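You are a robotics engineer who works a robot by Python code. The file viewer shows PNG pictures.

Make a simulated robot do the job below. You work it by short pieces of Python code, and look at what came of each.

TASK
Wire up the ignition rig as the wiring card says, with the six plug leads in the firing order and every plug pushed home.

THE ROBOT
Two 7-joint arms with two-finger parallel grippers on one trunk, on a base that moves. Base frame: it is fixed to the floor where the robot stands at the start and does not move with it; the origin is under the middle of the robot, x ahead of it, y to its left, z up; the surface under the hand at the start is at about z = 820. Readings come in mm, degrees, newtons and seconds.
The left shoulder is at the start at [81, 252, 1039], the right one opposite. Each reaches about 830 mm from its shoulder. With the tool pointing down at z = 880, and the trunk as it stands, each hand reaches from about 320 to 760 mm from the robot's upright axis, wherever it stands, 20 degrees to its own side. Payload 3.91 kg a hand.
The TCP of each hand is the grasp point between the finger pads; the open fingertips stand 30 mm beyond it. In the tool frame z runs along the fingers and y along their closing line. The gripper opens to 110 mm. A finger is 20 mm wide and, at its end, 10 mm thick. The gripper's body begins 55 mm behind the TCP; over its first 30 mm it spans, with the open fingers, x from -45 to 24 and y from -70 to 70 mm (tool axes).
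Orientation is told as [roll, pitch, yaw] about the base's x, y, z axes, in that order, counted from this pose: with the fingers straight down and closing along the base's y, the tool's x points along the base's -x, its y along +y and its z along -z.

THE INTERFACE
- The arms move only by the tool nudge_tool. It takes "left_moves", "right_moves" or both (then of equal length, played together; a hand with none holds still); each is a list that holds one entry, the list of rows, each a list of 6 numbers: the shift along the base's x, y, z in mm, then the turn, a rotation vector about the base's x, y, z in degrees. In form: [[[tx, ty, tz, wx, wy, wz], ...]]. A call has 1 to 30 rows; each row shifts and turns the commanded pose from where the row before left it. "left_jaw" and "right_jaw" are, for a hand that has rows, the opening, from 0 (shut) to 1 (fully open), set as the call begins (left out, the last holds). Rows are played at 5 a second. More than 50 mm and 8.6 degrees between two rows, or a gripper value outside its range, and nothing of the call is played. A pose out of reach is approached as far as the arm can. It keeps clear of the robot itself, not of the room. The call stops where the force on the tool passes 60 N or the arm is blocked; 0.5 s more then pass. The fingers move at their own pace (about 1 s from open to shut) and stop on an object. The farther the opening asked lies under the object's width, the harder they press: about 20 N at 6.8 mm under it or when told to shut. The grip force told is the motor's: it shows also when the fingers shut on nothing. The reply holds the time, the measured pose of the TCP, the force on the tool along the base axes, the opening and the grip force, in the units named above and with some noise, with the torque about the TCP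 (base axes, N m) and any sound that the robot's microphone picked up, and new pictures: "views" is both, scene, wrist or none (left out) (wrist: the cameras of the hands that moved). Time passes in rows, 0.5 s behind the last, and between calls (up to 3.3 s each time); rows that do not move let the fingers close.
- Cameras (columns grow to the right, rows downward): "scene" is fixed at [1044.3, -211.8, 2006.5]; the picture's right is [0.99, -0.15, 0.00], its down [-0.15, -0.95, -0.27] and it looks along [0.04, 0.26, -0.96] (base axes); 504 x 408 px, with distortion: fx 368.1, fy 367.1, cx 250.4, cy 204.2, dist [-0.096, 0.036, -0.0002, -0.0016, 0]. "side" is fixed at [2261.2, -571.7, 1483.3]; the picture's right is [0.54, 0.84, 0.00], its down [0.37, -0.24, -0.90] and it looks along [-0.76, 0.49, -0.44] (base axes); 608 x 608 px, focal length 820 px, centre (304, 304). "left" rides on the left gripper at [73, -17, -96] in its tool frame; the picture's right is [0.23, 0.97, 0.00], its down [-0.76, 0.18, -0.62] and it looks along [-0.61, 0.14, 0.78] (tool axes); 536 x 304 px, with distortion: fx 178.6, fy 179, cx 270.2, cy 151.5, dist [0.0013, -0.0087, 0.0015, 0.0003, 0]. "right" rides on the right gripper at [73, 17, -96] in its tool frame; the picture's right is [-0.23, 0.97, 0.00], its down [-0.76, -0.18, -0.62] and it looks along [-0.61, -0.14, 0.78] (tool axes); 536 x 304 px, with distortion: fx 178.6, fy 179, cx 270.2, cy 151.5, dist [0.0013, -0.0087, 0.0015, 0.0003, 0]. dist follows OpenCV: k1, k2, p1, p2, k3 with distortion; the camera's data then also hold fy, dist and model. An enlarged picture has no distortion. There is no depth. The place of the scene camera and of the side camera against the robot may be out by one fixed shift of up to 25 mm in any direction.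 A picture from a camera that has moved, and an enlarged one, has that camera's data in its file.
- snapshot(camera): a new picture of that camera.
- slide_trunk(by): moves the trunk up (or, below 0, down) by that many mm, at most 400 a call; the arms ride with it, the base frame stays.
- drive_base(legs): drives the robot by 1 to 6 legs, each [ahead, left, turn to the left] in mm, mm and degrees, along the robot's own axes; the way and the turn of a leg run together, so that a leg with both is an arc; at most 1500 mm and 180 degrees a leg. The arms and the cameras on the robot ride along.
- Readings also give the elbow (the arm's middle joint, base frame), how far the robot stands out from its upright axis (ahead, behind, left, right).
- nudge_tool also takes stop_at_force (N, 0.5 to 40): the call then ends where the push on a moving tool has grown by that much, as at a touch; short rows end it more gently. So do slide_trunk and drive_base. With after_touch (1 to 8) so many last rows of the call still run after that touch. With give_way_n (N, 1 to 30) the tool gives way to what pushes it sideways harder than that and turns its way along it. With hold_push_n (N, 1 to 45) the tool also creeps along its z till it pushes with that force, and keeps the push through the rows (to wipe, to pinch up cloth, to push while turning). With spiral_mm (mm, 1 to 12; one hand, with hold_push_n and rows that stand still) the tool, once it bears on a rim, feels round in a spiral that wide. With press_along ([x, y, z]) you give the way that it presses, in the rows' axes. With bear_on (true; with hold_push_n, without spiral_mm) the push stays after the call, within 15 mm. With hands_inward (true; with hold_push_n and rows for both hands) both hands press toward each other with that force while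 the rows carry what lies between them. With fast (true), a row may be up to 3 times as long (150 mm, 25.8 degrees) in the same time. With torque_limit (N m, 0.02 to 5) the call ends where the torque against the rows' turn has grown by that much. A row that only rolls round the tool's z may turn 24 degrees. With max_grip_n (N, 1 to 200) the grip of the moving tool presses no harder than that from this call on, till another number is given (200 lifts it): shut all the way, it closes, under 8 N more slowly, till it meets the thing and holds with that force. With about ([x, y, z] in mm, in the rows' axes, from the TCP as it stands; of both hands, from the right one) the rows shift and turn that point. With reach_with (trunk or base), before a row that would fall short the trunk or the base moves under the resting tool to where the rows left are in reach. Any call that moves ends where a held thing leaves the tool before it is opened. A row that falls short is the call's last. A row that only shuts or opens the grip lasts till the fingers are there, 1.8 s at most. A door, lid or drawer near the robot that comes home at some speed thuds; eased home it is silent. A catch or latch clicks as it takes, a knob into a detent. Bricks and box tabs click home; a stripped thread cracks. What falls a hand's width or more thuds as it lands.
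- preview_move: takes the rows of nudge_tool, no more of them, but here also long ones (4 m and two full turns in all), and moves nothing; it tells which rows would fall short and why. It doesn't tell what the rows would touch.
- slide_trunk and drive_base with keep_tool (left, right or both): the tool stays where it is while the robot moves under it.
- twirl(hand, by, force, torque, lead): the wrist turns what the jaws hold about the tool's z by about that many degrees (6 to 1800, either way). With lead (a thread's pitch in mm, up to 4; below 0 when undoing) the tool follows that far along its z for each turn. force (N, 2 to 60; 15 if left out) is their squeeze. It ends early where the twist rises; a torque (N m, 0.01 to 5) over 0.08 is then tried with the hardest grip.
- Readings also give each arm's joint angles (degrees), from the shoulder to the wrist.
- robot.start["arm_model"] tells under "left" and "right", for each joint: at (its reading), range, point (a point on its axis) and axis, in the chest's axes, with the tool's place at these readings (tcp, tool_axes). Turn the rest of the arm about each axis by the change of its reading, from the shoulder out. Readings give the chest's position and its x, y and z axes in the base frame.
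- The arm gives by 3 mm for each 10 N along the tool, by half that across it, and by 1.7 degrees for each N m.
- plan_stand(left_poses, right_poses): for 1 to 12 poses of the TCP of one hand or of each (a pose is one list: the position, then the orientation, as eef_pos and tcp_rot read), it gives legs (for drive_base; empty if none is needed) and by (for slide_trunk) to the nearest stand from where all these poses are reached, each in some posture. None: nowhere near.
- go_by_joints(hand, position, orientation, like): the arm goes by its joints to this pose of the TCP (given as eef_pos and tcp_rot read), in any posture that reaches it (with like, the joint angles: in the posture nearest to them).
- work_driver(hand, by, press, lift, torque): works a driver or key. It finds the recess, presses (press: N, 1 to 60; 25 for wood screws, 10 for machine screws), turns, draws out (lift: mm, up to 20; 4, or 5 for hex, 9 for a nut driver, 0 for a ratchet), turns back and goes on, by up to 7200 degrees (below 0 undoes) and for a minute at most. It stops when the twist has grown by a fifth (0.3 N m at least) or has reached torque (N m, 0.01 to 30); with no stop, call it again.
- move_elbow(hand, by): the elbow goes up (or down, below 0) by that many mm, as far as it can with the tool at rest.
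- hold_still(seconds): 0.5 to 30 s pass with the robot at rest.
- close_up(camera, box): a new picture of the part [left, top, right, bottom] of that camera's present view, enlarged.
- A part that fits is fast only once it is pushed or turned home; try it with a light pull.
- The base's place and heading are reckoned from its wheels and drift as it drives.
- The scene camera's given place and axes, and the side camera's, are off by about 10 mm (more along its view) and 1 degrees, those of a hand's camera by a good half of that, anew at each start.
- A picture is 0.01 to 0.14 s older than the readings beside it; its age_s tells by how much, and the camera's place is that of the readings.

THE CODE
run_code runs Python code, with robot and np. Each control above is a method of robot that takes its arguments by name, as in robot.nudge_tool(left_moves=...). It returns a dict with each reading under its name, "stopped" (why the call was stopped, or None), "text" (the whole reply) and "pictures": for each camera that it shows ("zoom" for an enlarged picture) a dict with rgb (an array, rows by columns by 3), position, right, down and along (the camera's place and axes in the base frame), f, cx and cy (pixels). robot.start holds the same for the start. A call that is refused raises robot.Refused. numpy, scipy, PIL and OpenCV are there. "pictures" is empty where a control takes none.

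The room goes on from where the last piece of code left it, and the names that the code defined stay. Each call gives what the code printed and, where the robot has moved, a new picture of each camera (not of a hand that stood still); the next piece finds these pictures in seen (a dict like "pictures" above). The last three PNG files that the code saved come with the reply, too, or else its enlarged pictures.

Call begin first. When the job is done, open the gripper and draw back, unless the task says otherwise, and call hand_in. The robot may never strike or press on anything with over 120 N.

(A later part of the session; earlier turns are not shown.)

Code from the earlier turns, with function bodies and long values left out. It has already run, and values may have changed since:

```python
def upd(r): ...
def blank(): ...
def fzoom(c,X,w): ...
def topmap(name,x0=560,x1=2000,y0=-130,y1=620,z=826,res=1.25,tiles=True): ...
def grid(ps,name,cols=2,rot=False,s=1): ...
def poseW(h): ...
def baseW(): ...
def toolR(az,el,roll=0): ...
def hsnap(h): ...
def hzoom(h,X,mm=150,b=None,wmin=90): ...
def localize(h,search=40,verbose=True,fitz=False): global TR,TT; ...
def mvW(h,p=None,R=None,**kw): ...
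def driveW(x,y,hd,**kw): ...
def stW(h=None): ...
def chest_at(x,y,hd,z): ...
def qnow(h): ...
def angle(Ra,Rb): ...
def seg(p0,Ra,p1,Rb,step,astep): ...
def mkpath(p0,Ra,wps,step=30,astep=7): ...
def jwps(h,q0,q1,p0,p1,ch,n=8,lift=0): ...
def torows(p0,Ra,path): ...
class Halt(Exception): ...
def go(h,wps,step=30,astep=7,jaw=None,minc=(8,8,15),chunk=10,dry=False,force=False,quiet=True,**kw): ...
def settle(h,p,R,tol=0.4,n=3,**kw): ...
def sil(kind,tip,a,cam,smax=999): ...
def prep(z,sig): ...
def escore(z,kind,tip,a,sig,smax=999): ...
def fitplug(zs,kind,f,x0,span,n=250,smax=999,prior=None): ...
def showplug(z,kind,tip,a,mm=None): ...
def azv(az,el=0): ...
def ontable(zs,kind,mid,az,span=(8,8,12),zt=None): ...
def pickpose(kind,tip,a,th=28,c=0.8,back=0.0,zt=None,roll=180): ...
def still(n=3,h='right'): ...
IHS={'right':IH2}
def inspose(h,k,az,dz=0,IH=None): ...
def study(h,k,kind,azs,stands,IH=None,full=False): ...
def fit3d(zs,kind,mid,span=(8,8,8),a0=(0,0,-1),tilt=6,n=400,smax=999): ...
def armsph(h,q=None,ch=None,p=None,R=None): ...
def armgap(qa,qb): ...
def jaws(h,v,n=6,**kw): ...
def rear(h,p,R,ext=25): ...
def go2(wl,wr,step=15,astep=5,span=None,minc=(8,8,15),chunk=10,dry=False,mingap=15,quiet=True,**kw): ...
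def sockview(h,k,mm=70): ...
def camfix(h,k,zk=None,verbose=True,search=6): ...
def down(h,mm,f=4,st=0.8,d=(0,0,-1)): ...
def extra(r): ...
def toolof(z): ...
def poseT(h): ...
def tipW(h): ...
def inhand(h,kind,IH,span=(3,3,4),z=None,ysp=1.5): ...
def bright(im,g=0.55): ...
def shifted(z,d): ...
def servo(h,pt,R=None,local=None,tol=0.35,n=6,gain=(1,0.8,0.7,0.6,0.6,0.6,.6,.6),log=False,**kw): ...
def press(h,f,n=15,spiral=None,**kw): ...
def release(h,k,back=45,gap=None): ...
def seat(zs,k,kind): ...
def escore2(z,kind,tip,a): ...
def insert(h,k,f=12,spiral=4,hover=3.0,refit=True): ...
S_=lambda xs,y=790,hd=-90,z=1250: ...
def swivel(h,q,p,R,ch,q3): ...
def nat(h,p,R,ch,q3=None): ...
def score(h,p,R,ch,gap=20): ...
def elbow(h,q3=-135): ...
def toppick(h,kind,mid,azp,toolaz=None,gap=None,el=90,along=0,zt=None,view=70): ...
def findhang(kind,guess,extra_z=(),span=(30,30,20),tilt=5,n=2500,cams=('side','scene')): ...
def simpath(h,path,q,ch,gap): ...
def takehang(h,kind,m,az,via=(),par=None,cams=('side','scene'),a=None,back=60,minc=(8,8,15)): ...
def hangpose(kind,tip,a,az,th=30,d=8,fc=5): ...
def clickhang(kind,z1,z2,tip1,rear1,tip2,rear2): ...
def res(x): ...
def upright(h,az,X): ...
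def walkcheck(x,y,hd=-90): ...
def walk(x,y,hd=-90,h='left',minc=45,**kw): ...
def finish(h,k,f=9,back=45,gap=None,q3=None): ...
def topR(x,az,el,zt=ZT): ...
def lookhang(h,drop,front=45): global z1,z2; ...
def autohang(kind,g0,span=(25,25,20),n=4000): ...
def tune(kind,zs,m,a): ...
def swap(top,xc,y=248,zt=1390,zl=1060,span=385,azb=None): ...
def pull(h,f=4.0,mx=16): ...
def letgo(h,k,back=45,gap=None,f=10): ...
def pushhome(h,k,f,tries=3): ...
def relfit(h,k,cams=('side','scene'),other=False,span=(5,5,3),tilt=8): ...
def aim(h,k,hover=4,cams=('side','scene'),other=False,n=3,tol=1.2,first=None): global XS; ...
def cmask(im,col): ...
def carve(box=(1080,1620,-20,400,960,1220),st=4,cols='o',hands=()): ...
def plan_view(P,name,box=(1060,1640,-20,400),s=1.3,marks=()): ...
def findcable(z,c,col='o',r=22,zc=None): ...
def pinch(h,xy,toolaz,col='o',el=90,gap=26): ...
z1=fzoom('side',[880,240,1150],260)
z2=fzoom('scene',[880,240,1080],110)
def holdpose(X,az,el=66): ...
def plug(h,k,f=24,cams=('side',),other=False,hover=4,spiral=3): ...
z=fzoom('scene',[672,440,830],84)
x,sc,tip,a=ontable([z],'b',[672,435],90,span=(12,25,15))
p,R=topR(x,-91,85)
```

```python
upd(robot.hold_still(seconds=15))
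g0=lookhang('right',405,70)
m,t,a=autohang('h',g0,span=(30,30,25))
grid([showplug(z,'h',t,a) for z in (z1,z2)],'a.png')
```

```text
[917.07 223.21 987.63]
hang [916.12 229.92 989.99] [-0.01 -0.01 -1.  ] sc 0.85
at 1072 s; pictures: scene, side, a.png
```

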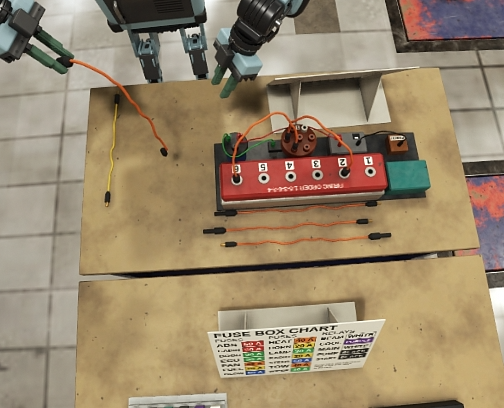

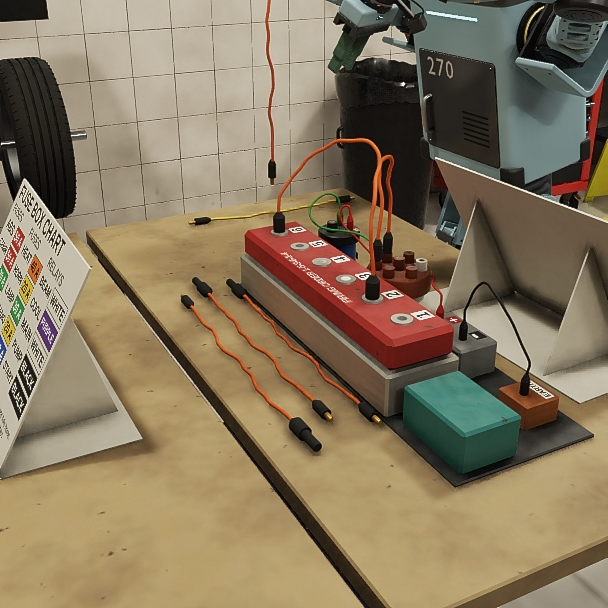

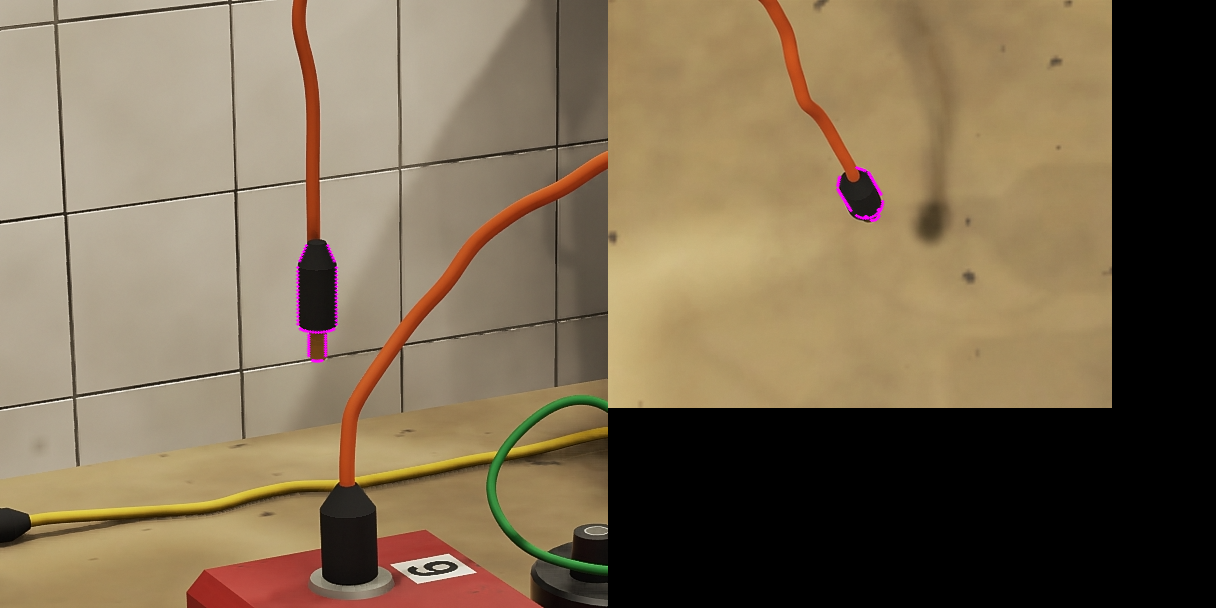

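```python
takehang('left','h',m,-150,a=a,par=(29,8.5,6),via=[([1030,300,1200],toolR(-150,60))]); stW()
```

```text
hang [927.46 221.84 998.13] [-0.07  0.02 -1.  ] sc 0.62
  offset in fingers [ 1.33  3.32 -0.32] sc 0.16
  offset in fingers [ 0.55  3.41 -1.59] sc 0.15
gap 16.1 in hand (array([13.66,  0.44, 53.34]), array([ 0.5 , -0.  ,  0.87])) sc 0.79
left p [ 945.3  221.2 1021.2] rpy [  -0.4  -28.9 -150.1] F [ 0.   0.8 -0.5] gap 16.1 gf 20.1 q [ 110   20 -115   80  108  -42   -8] {'fing': (142.8, 'red'), 'body': (98.4, 'Pc1'), 'arm': (136.1, 'card', 4)}
right p [ 819.   259.6 1399.8] rpy [ -0.3 -31.8 -19.7] F [ 0.4 -0.9  0.4] gap 20.6 gf 20.0 q [ 120   20  -60   64  102 -100  -16] {'fing': (492.7, 'Pc1'), 'body': (513.5, 'Pc1'), 'arm': (415.5, 'table', 10)}
base [900.8 792.3 -89.1] chest z 1249.4 t 1092.0
at 1092 s; pictures: scene, left, side, a.png
```

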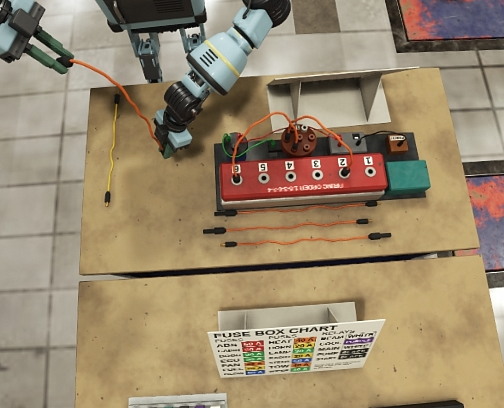

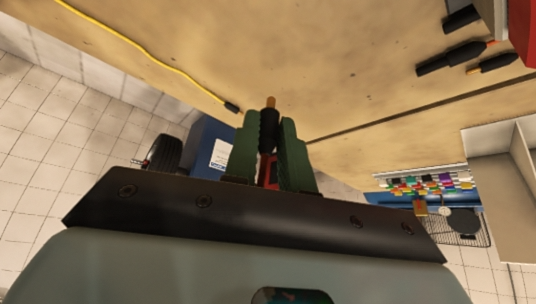

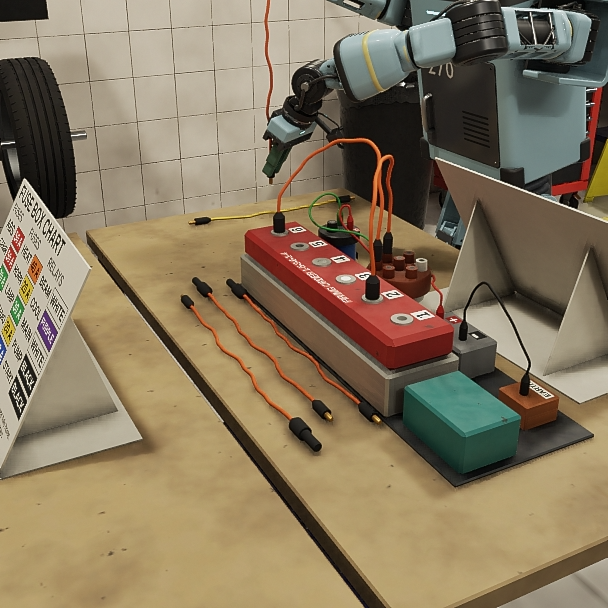

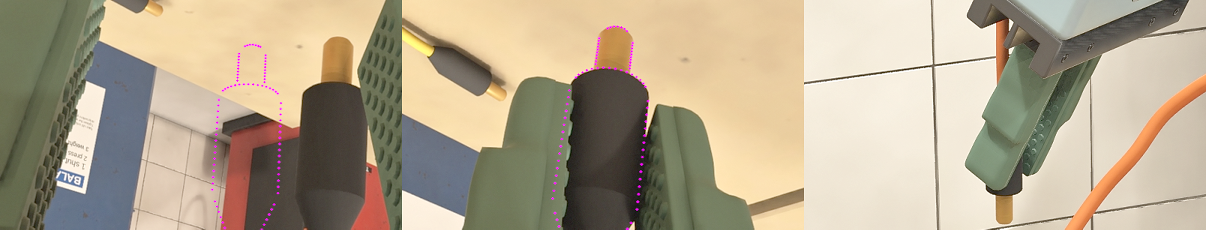

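```python
swap('right',880)
upd(robot.hold_still(seconds=10))
g0=lookhang('left',370,70); stW()
```

```text
[ 865.14  237.83 1017.07]
left p [ 948.9  249.9 1387.2] rpy [  -0.1  -27.  -172.1] F [ 0.3 -0.2 -0.3] gap 16.1 gf 19.6 q [134  10 -95  45 132 -93 -40] {'fing': (420.7, 'Pw6'), 'body': (388.2, 'card'), 'arm': (304.8, 'card', 8)}
right p [ 745.4  263.  1115.9] rpy [  0.  -34.9 -18.2] F [0.1 0.  0. ] gap 55.3 gf 0.1 q [ 124   44 -118   96  124  -46  -34] {'fing': (266.1, 'table'), 'body': (283.0, 'table'), 'arm': (360.9, 'table', 0)}
base [900.8 792.3 -89.1] chest z 1250.0 t 1121.5
at 1121 s; pictures: scene, right, left, side, a.png
```

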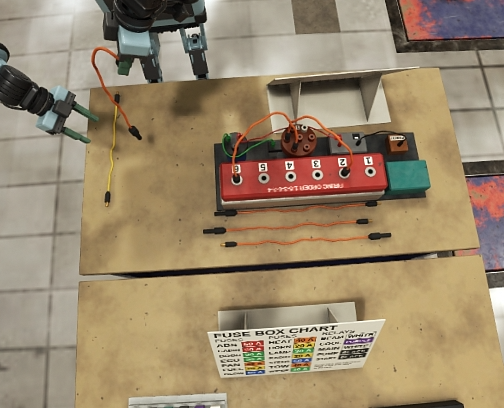

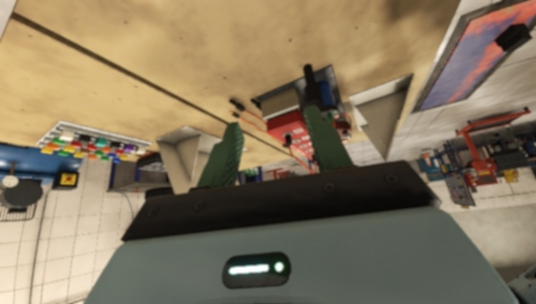

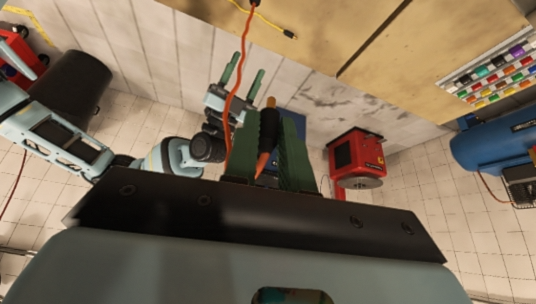

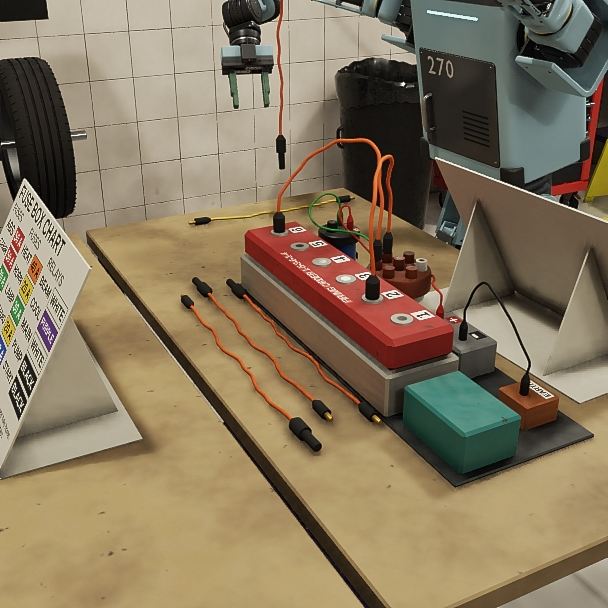

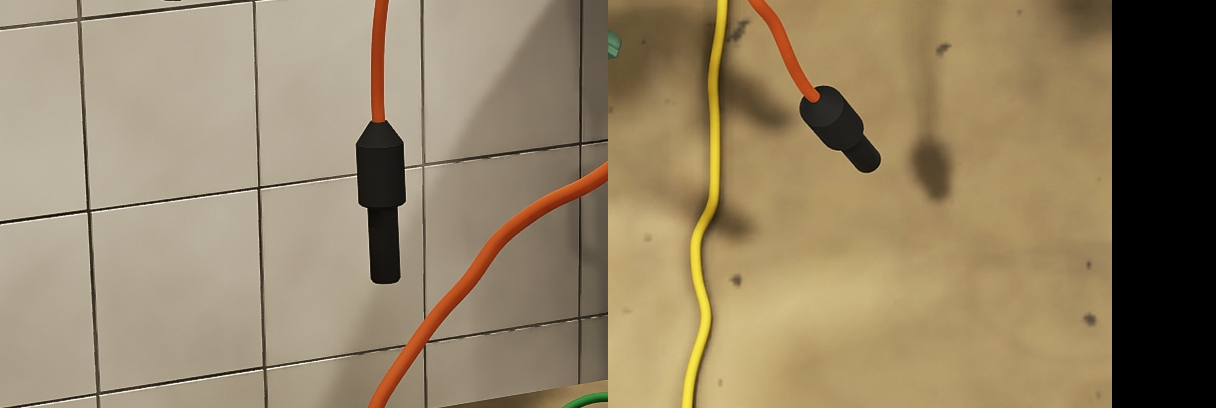

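```python
localize('right'); print(baseW())
upd(robot.hold_still(seconds=5))
z1=fzoom('side',[860,280,1030],130); z2=fzoom('scene',[860,280,1030],84)
m,t,a=autohang('b',np.array([862,280,1030.]),span=(25,25,25))
z3=hzoom('right',m,150)
grid([showplug(z,'b',t,a) for z in (z1,z2,z3)],'a.png',cols=3,s=0.8)
```

```text
loc right n 6 / 8 shift [-2.95 -0.66] rot -0.10 res 0.82
loc right n 6 / 6 shift [0.06 0.02] rot -0.03 res 0.71
(np.float64(902.3171682605802), np.float64(792.1978025794589), np.float64(-88.94516170478747))
hang [ 850.92  283.73 1022.02] [ 0.07 -0.01 -1.  ] sc 0.88
at 1126 s; pictures: scene, side, a.png
```

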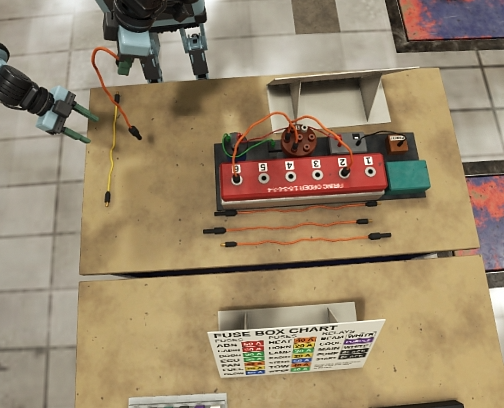

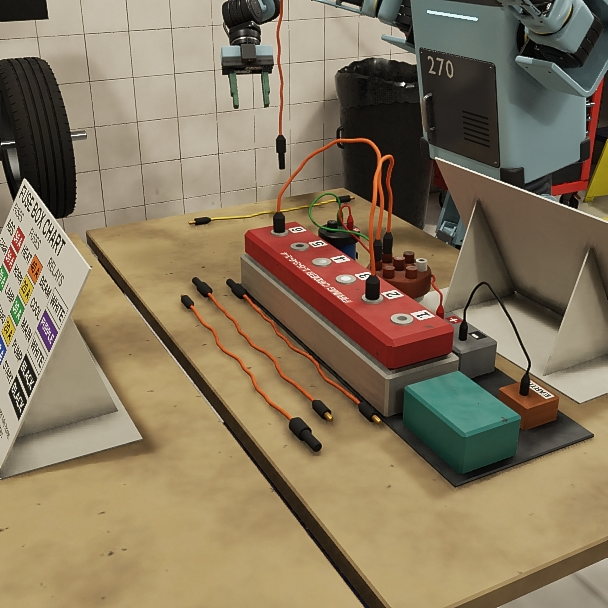

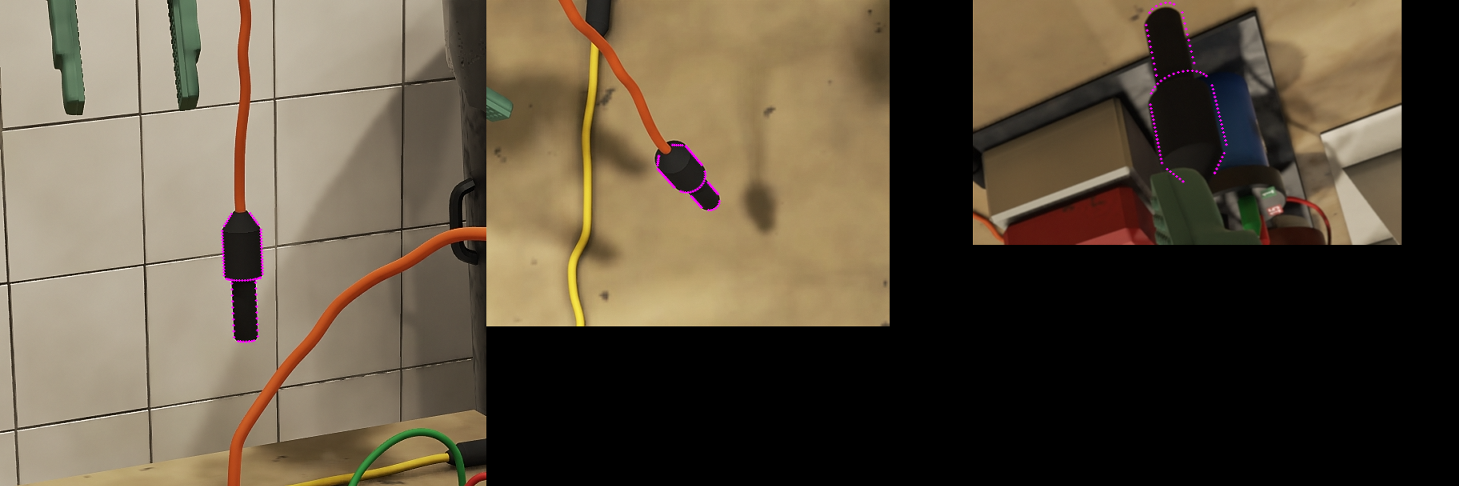

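```python
takehang('right','b',m,-15,a=a,par=(29,8.5,6))
new,sc,im=inhand('left','h',IHS['left']); print(new,sc,IHS['left'])
study('left','t3','h',[-190,-180,-170,-160,-150,-140],S_([1250,1300,1350,1400],778))
study('right','w3','b',[20,10,0,-10,-20,-35,-50],S_([1250,1300,1350,1400],778))
```

```text
hang [ 852.87  282.2  1022.65] [ 0.04  0.01 -1.  ] sc 0.75
  offset in fingers [-2.   -1.25  1.09] sc 0.60
gap 20.9 in hand (array([20.5 ,  0.32, 75.08]), array([0.46, 0.01, 0.89])) sc 0.62
(array([13.4 ,  0.74, 53.99]), array([ 0.5 , -0.01,  0.87])) 0.8210568770841602 (array([13.66,  0.44, 53.34]), array([ 0.5 , -0.  ,  0.87]))
left t3 (1250, 778, -90, 1250) -190:44/f8t3/b25t5 -180:40/f8t3/b25t5 -170:34/f8t3/b25t5 -160:29/f8t3/b25t5 -150:27/f7tc/b24Pt6 -140:21/f5tc/b20Pt6
left t3 (1300, 778, -90, 1250) -190:46 -180:41 -170:37 -160:31 -150:29 -140:23
left t3 (1350, 778, -90, 1250) -190:47 -180:44 -170:39 -160:33 -150:30 -140:25
left t3 (1400, 778, -90, 1250) -190:47 -180:44 -170:41 -160:34 -150:30 -140:26
right w3 (1250, 778, -90, 1250) 20:-99/f10red/b29red 10:-99/f10red/b29red 0:-99/f10red/b29red -10:-99/f10red/b29red -20:-99/f10red/b29red -35:-99/f10red/b29red -50:11/f10red/b29red
right w3 (1300, 778, -90, 1250) 20:-99 10:-99 0:-99 -10:-99 -20:-99 -35:54 -50:61
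right w3 (1350, 778, -90, 1250) 20:-99 10:-99 0:-99 -10:-99 -20:51 -35:74 -50:64
right w3 (1400, 778, -90, 1250) 20:-99 10:-99 0:-99 -10:43 -20:78 -35:74 -50:64
at 1133 s; pictures: scene, right, side, a.png
```

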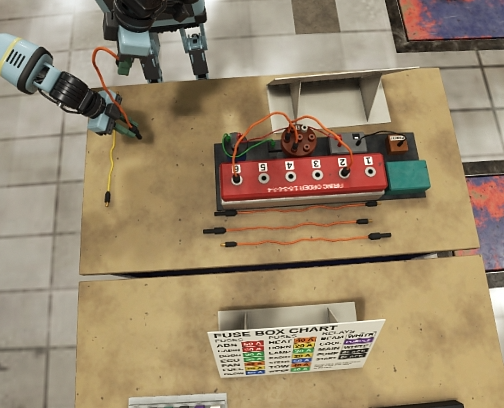

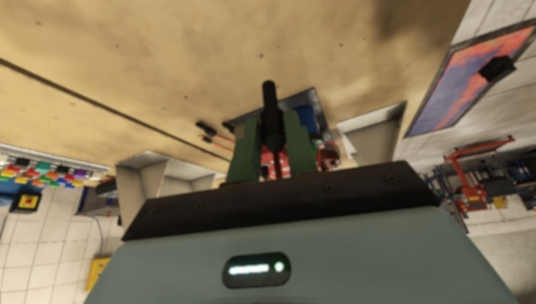

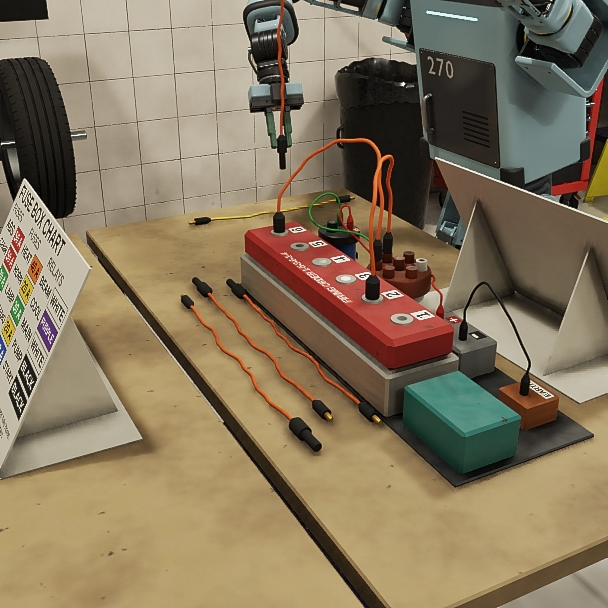

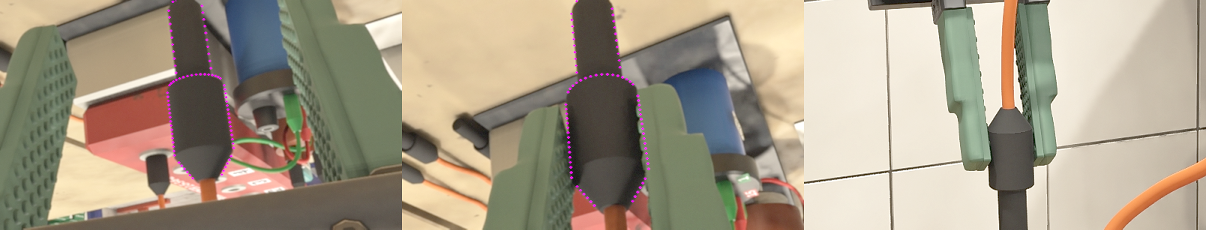

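```python
IHS['left']=new
go2([upright('left',-172,[1010,250,1260]),upright('left',-172,[1020,245,1200])],[upright('right',-18,[850,220,1080]),upright('right',-20,[865,150,1180])],step=20,span=385)
walk(1400,778,-90,'right'); stW()
print(tipW('left'),tipW('right')); blank()
```

```text
walk 5.2s (176.0, 'card', 'left', 'fing') located [1405.6  777.6  -90.4]
left p [1524.3  231.5 1252.5] rpy [   1.   -29.9 -174. ] F [ 0.4  0.6 -0.5] gap 15.8 gf 20.0 q [124  32 -98  76 126 -76 -41] {'fing': (185.3, 'card'), 'body': (194.9, 'card'), 'arm': (242.3, 'card', 4)}
right p [1336.   141.3 1258.2] rpy [ -0.5 -27.2 -21.5] F [-0.7 -0.9 -1.5] gap 20.9 gf 20.2 q [ 124    8 -108   39  133  -77  -40] {'fing': (254.7, 'card'), 'body': (249.2, 'card'), 'arm': (262.7, 'card', 4)}
base [1405.6  777.6  -90.4] chest z 1251.3 t 1142.5
[1510.26  230.32 1201.63] [1351.46  135.73 1182.37]
at 1143 s; pictures: scene, right, left, side, z.png
```

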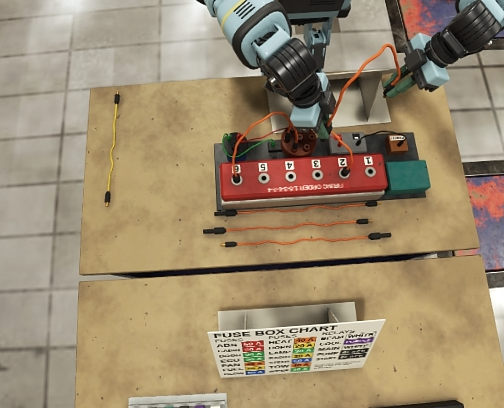

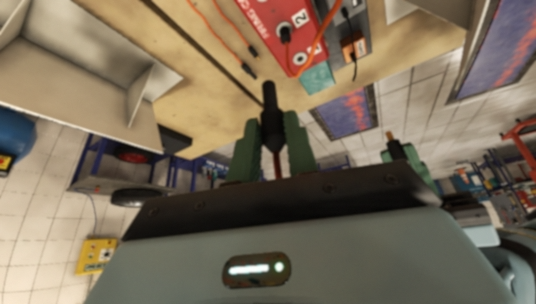

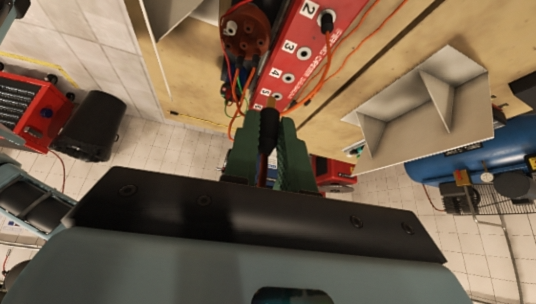

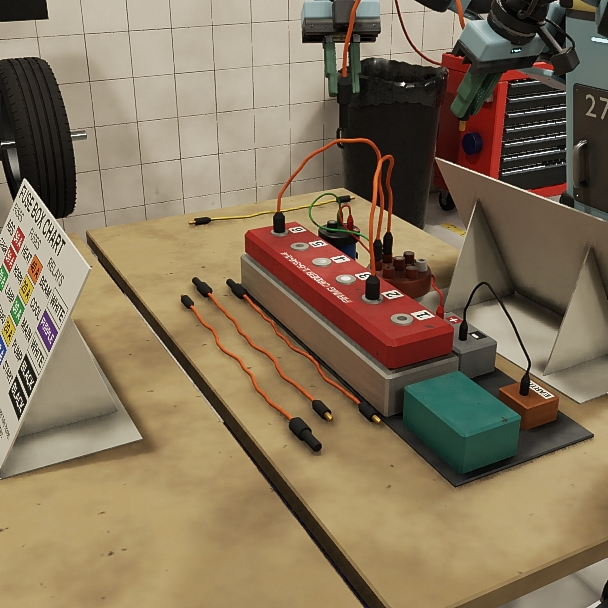

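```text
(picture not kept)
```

```python
go2([upright('left',-172,[1510,235,1130]),upright('left',-172,[1505,235,1080])],[upright('right',-17,[1355,112,1060]),inspose('right','w3',-15,14)],step=14,span=385)
stW()
grid([fzoom('side',[1360,190,1080],300),fzoom('scene',[1380,190,1080],140)],'a.png')
```

```text
left p [1520.9  238.9 1133.5] rpy [   1.   -29.9 -172.3] F [ 0.4 -0.8  0. ] gap 15.8 gf 19.9 q [ 114   36 -102   86  118  -62  -37] {'fing': (120.0, 'card'), 'body': (105.0, 'card'), 'arm': (155.6, 'card', 3)}
right p [1361.6  136.5 1038.9] rpy [ -0.4 -27.1 -15.1] F [-0.5 -0.3 -0.5] gap 20.9 gf 19.8 q [ 104    8 -111   44  128  -59  -49] {'fing': (60.5, 'red'), 'body': (79.2, 'red'), 'arm': (117.0, 'card', 4)}
base [1405.9  777.6  -90.4] chest z 1250.0 t 1147.9
at 1148 s; pictures: scene, right, left, side, a.png
```

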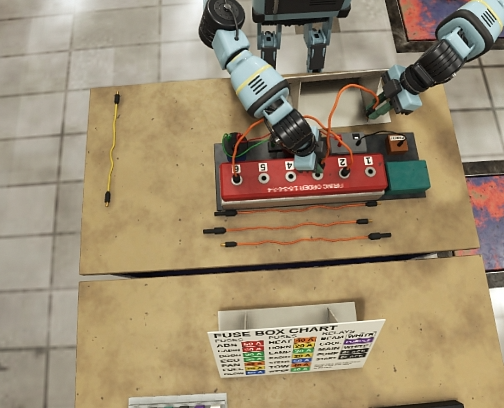

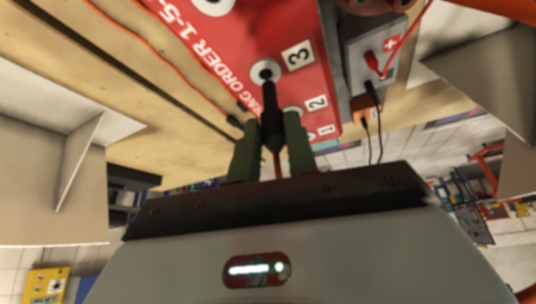

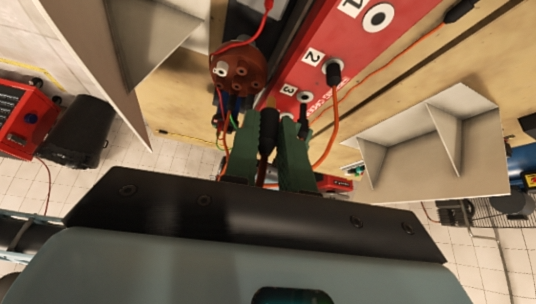

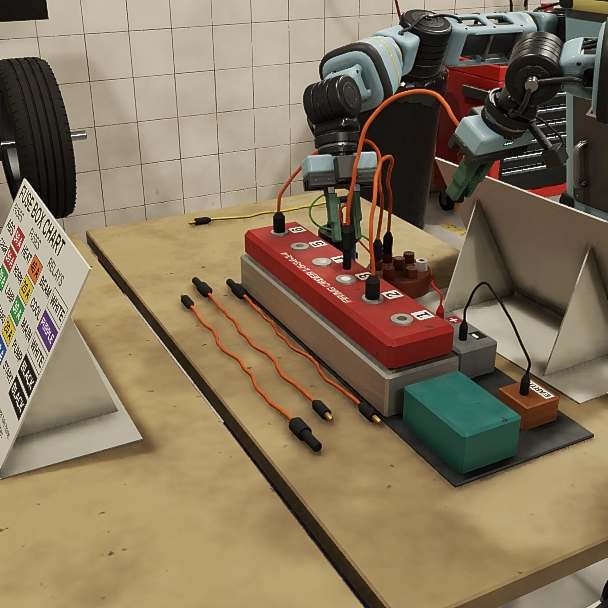

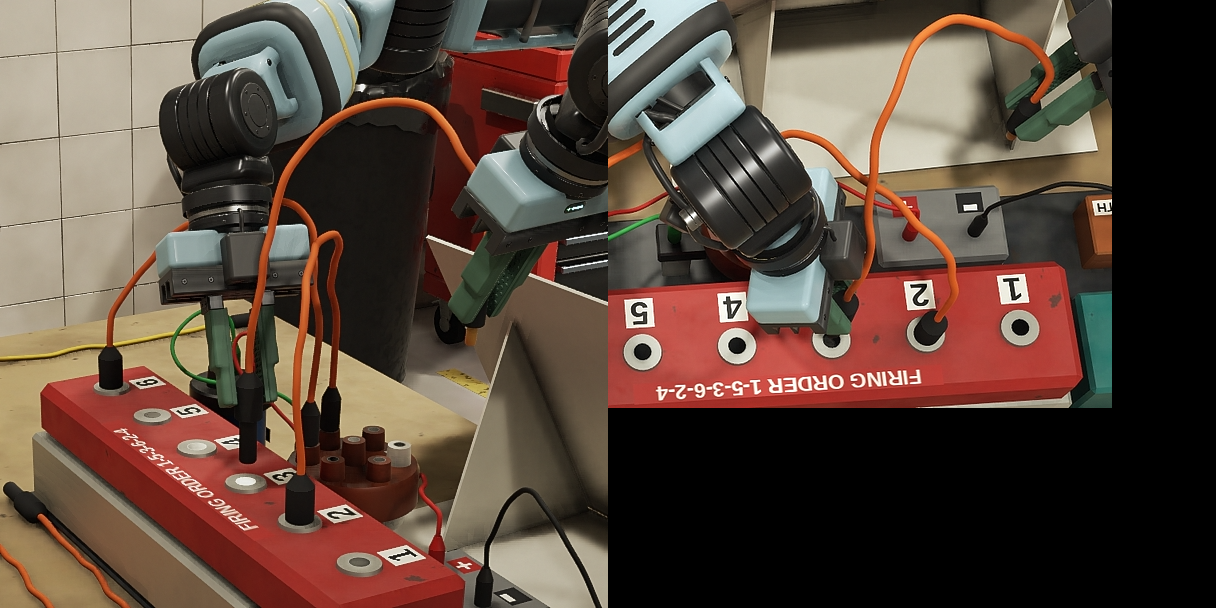

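```python
ok=plug('right','w3',f=24,cams=('side',)); print(ok)
if ok:
    press('right',15,n=6); print(pull('right',4))
```

```text
tip-socket [-0.34  1.71 15.63] axis [ 0.03 -0.01 -1.  ] sc 0.61 in hand (array([20.26,  0.35, 73.71]), array([0.43, 0.  , 0.9 ])) was (array([20.5 ,  0.32, 75.08]), array([0.46, 0.01, 0.89]))
tip-socket [-1.9   0.97  4.08] axis [-0.01  0.   -1.  ] sc 0.62 in hand (array([21.11,  0.64, 72.72]), array([0.45, 0.  , 0.9 ])) was (array([20.26,  0.35, 73.71]), array([0.43, 0.  , 0.9 ]))
tip-socket [ 1.55 -0.5   5.2 ] axis [-0.  0. -1.] sc 0.61 in hand (array([21.12,  0.52, 72.68]), array([0.44, 0.01, 0.9 ])) was (array([21.11,  0.64, 72.72]), array([0.45, 0.  , 0.9 ]))
the right tool went since the first touch: [-1.2, 0.2, -34.8] | heard: snap | stopped in row 15 (right hand): it sank and bears again, or is held from two sides; the commanded pose is now the measured one [0.4, 2.6, 0.3] tip [  1.1    1.51 -35.2 ]
True
pull True [(10.8, 0.5), (5.8, 0.5), (5.4, 0.5), (2.1, 0.8), (0.9, 0.8), (0.1, 0.8), (-3.0, 0.8), (-1.6, 0.8), (-3.2, 0.8), (-6.5, 0.8)]
True
at 1168 s; pictures: scene, right, side, a.png
```

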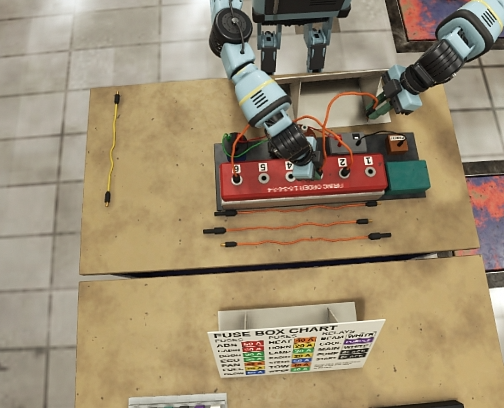

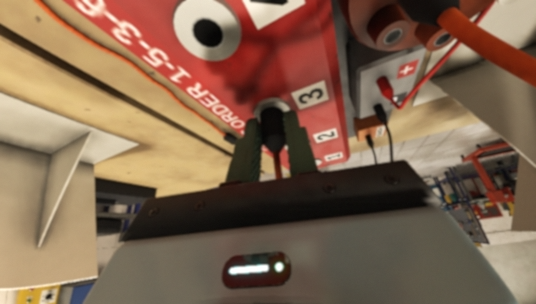

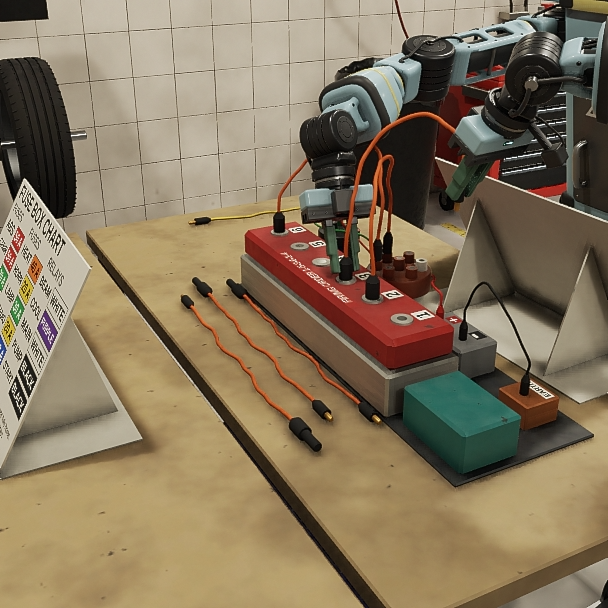

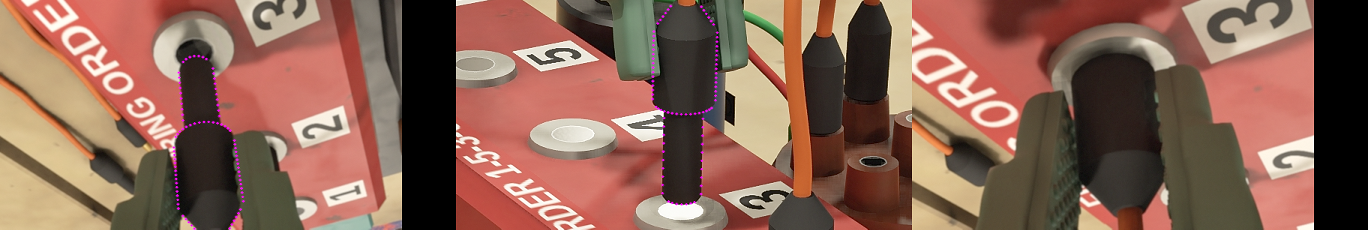

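```python
im=letgo('right','w3')
p,R=poseW('right'); go('right',[(p+[-5,-18,60],None),([1320,120,1200],None),([1230,230,1300],toolR(-35,64))],step=16,stop_at_force=4)
elbow('left',-130)
go('left',[upright('left',-175,[1470,238,1010]),upright('left',-175,[1440,236,975]),upright('left',-175,[1400,231,965])],step=12,stop_at_force=4)
stW()
grid([fzoom('side',[1380,210,1050],260),fzoom('scene',[1380,210,1050],120),im],'a.png',cols=3,s=0.8)
```

```text
w3 stands proud by 0.25 sc 0.86
left p [1414.7  234.4 1018.1] rpy [   0.7  -29.7 -175.2] F [ 0.  -0.7  0.2] gap 15.5 gf 19.7 q [ 111   16 -120   76  129  -43  -44] {'fing': (50.4, 't5'), 'body': (67.4, 'red'), 'arm': (89.4, 'card', 2)}
right p [1228.7  230.5 1298.8] rpy [ -0.1 -26.3 -35.1] F [0.2 0.9 0.5] gap 31.0 gf 0.0 q [ 135   36 -107   79  123  -74  -14] {'fing': (218.6, 'card'), 'body': (229.7, 'card'), 'arm': (312.5, 'card', 0)}
base [1405.9  777.6  -90.4] chest z 1251.2 t 1199.8
at 1200 s; pictures: scene, right, left, side, a.png
```

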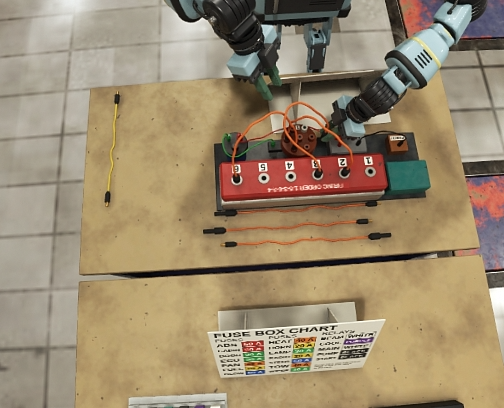

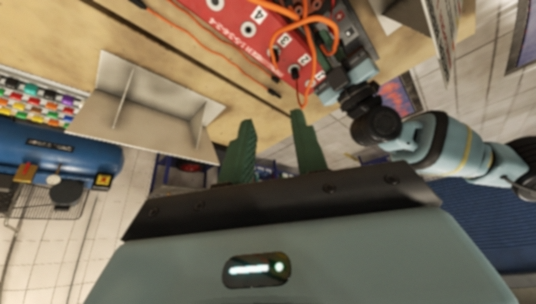

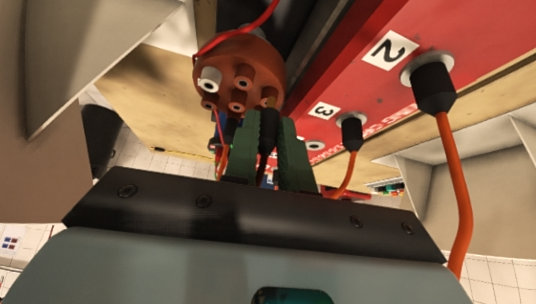

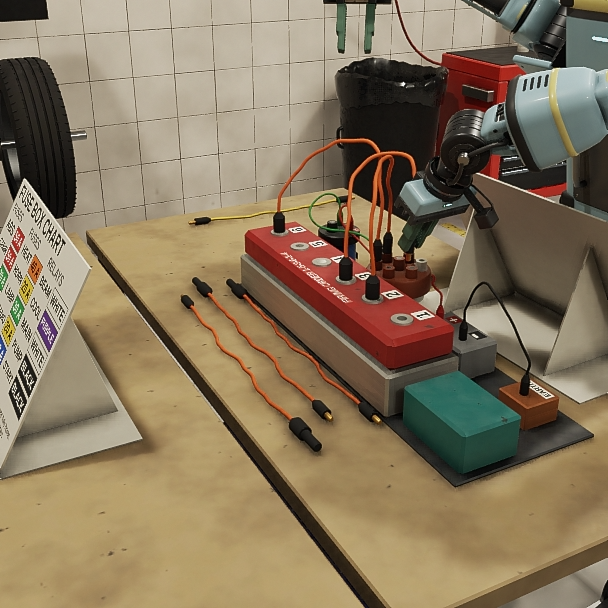

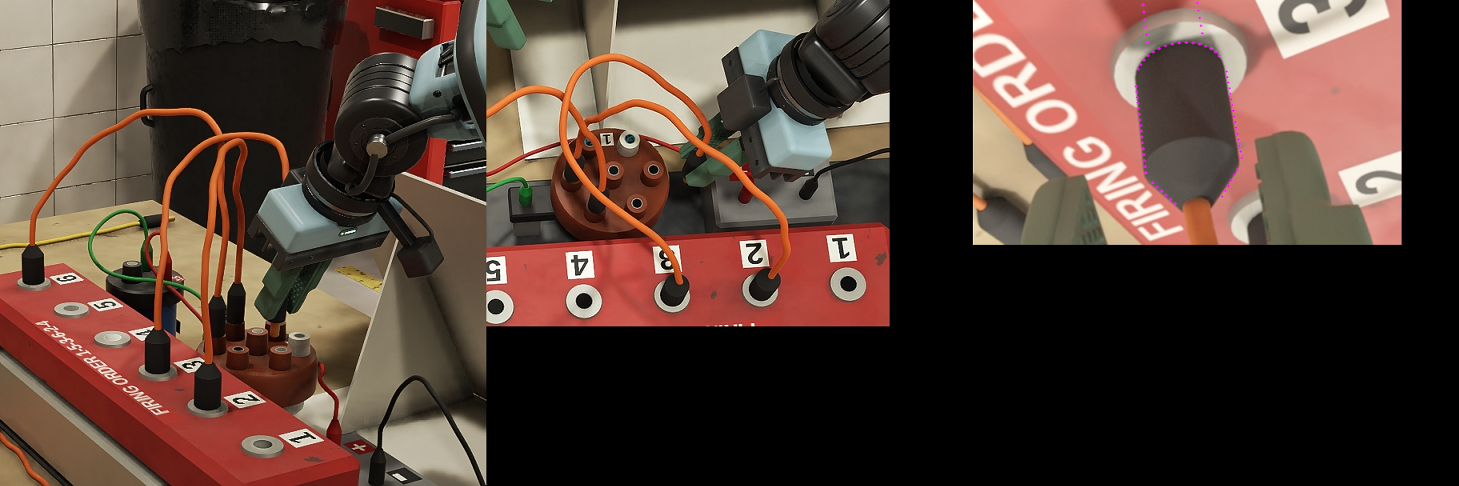

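```python
go('left',[inspose('left','t3',-177,12)],step=8,stop_at_force=5)
ok=plug('left','t3',f=24,cams=('side',)); print(ok)
if ok: print(pull('left',4))
stW('left')
```

```text
tip-socket [ 1.22  1.01 15.36] axis [-0.01  0.04 -1.  ] sc 0.49 in hand (array([14.98, -0.24, 50.48]), array([ 0.49, -0.06,  0.87])) was (array([13.4 ,  0.74, 53.99]), array([ 0.5 , -0.01,  0.87]))
tip-socket [-1.85 -0.04  4.42] axis [-0.05 -0.02 -1.  ] sc 0.44 in hand (array([14.28,  0.03, 50.98]), array([ 0.46, -0.04,  0.89])) was (array([14.98, -0.24, 50.48]), array([ 0.49, -0.06,  0.87]))
tip-socket [-0.33  0.11  3.03] axis [ 0.    0.01 -1.  ] sc 0.45 in hand (array([14.37, -0.1 , 51.17]), array([ 0.46, -0.05,  0.89])) was (array([14.28,  0.03, 50.98]), array([ 0.46, -0.04,  0.89]))
the left tool went since the first touch: [1.2, -0.6, -10.2] | heard: snap | stopped in row 15 (left hand): it sank and bears again, or is held from two sides; the commanded pose is now the measured one [-0.1, 2.1, 1.0] tip [ -0.03  -1.03 -16.6 ]
True
pull True [(-2.1, 0.0), (-3.2, 0.0), (-4.1, 0.7)]
True
left p [1370.1  226.4  975.6] rpy [   1.9  -28.3 -177.9] F [ 2.3  4.2 -4.1] gap 15.9 gf 20.4 q [ 106    7 -120   67  128  -42  -45] {'fing': (3.0, 't3'), 'body': (21.0, 't5'), 'arm': (63.3, 'card', 3)}
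base [1405.9  777.7  -90.4] chest z 1250.2 t 1210.8
at 1211 s; pictures: scene, left, side, a.png
```

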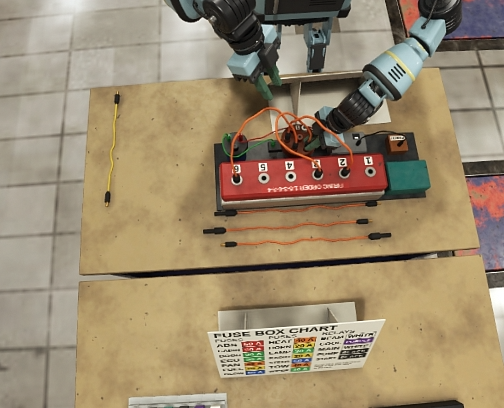

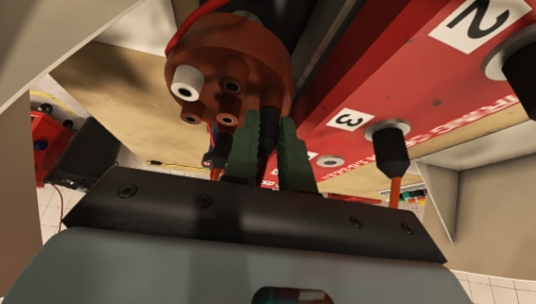

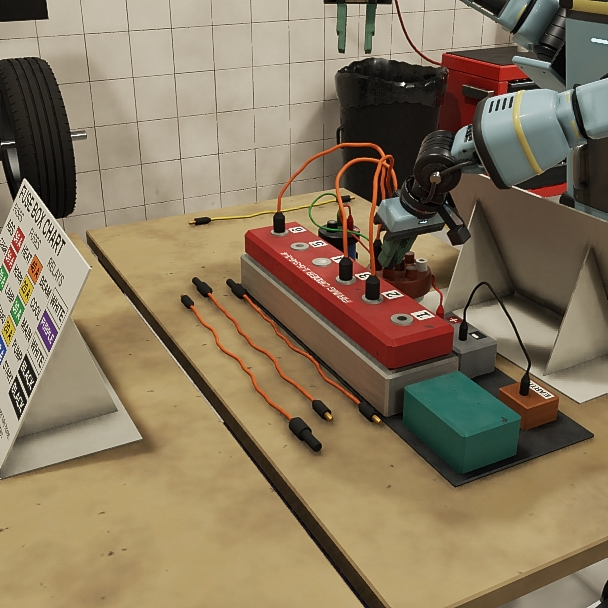

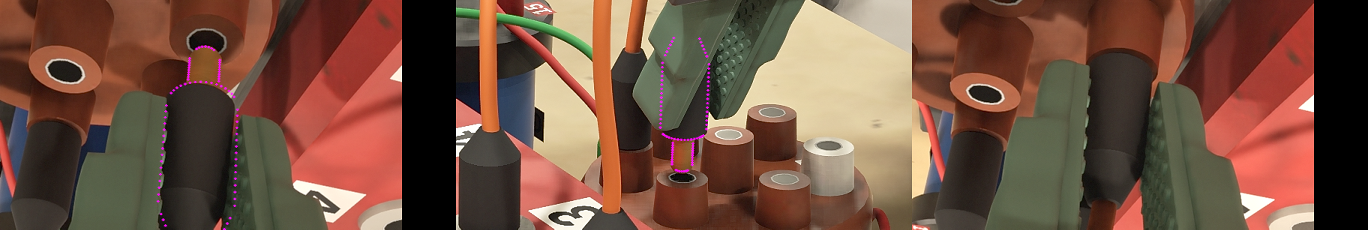

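```python
im=letgo('left','t3',gap=23)
p,R=poseW('left'); go('left',[(p+[45,8,25],None),([1490,245,1090],toolR(-172,58)),([1590,260,1290],toolR(-150,62))],step=15,stop_at_force=4)
stW()
grid([im,fzoom('side',[1320,200,1050],260),fzoom('scene',[1320,200,1050],160)],'a.png',cols=3,s=0.85)
topmap('b.png',x0=900,x1=1700,y0=-120,y1=200,res=0.7); 
```

```text
t3 stands proud by -1.25 sc 0.55
left p [1590.7  262.6 1289.2] rpy [  -0.1  -28.1 -150.1] F [-0.1  0.3  0.5] gap 22.9 gf 0.0 q [ 146   40 -119   89  132  -67  -20] {'fing': (198.0, 'card'), 'body': (209.2, 'card'), 'arm': (285.5, 'card', 0)}
right p [1229.7  230.  1296.9] rpy [ -0.1 -26.3 -35.1] F [0.1 0.6 0.7] gap 31.0 gf 0.1 q [ 136   36 -107   80  123  -74  -14] {'fing': (217.2, 'card'), 'body': (228.3, 'card'), 'arm': (310.7, 'card', 0)}
base [1405.9  777.6  -90.4] chest z 1249.4 t 1231.9
at 1232 s; pictures: scene, left, side, a.png, b.png
```

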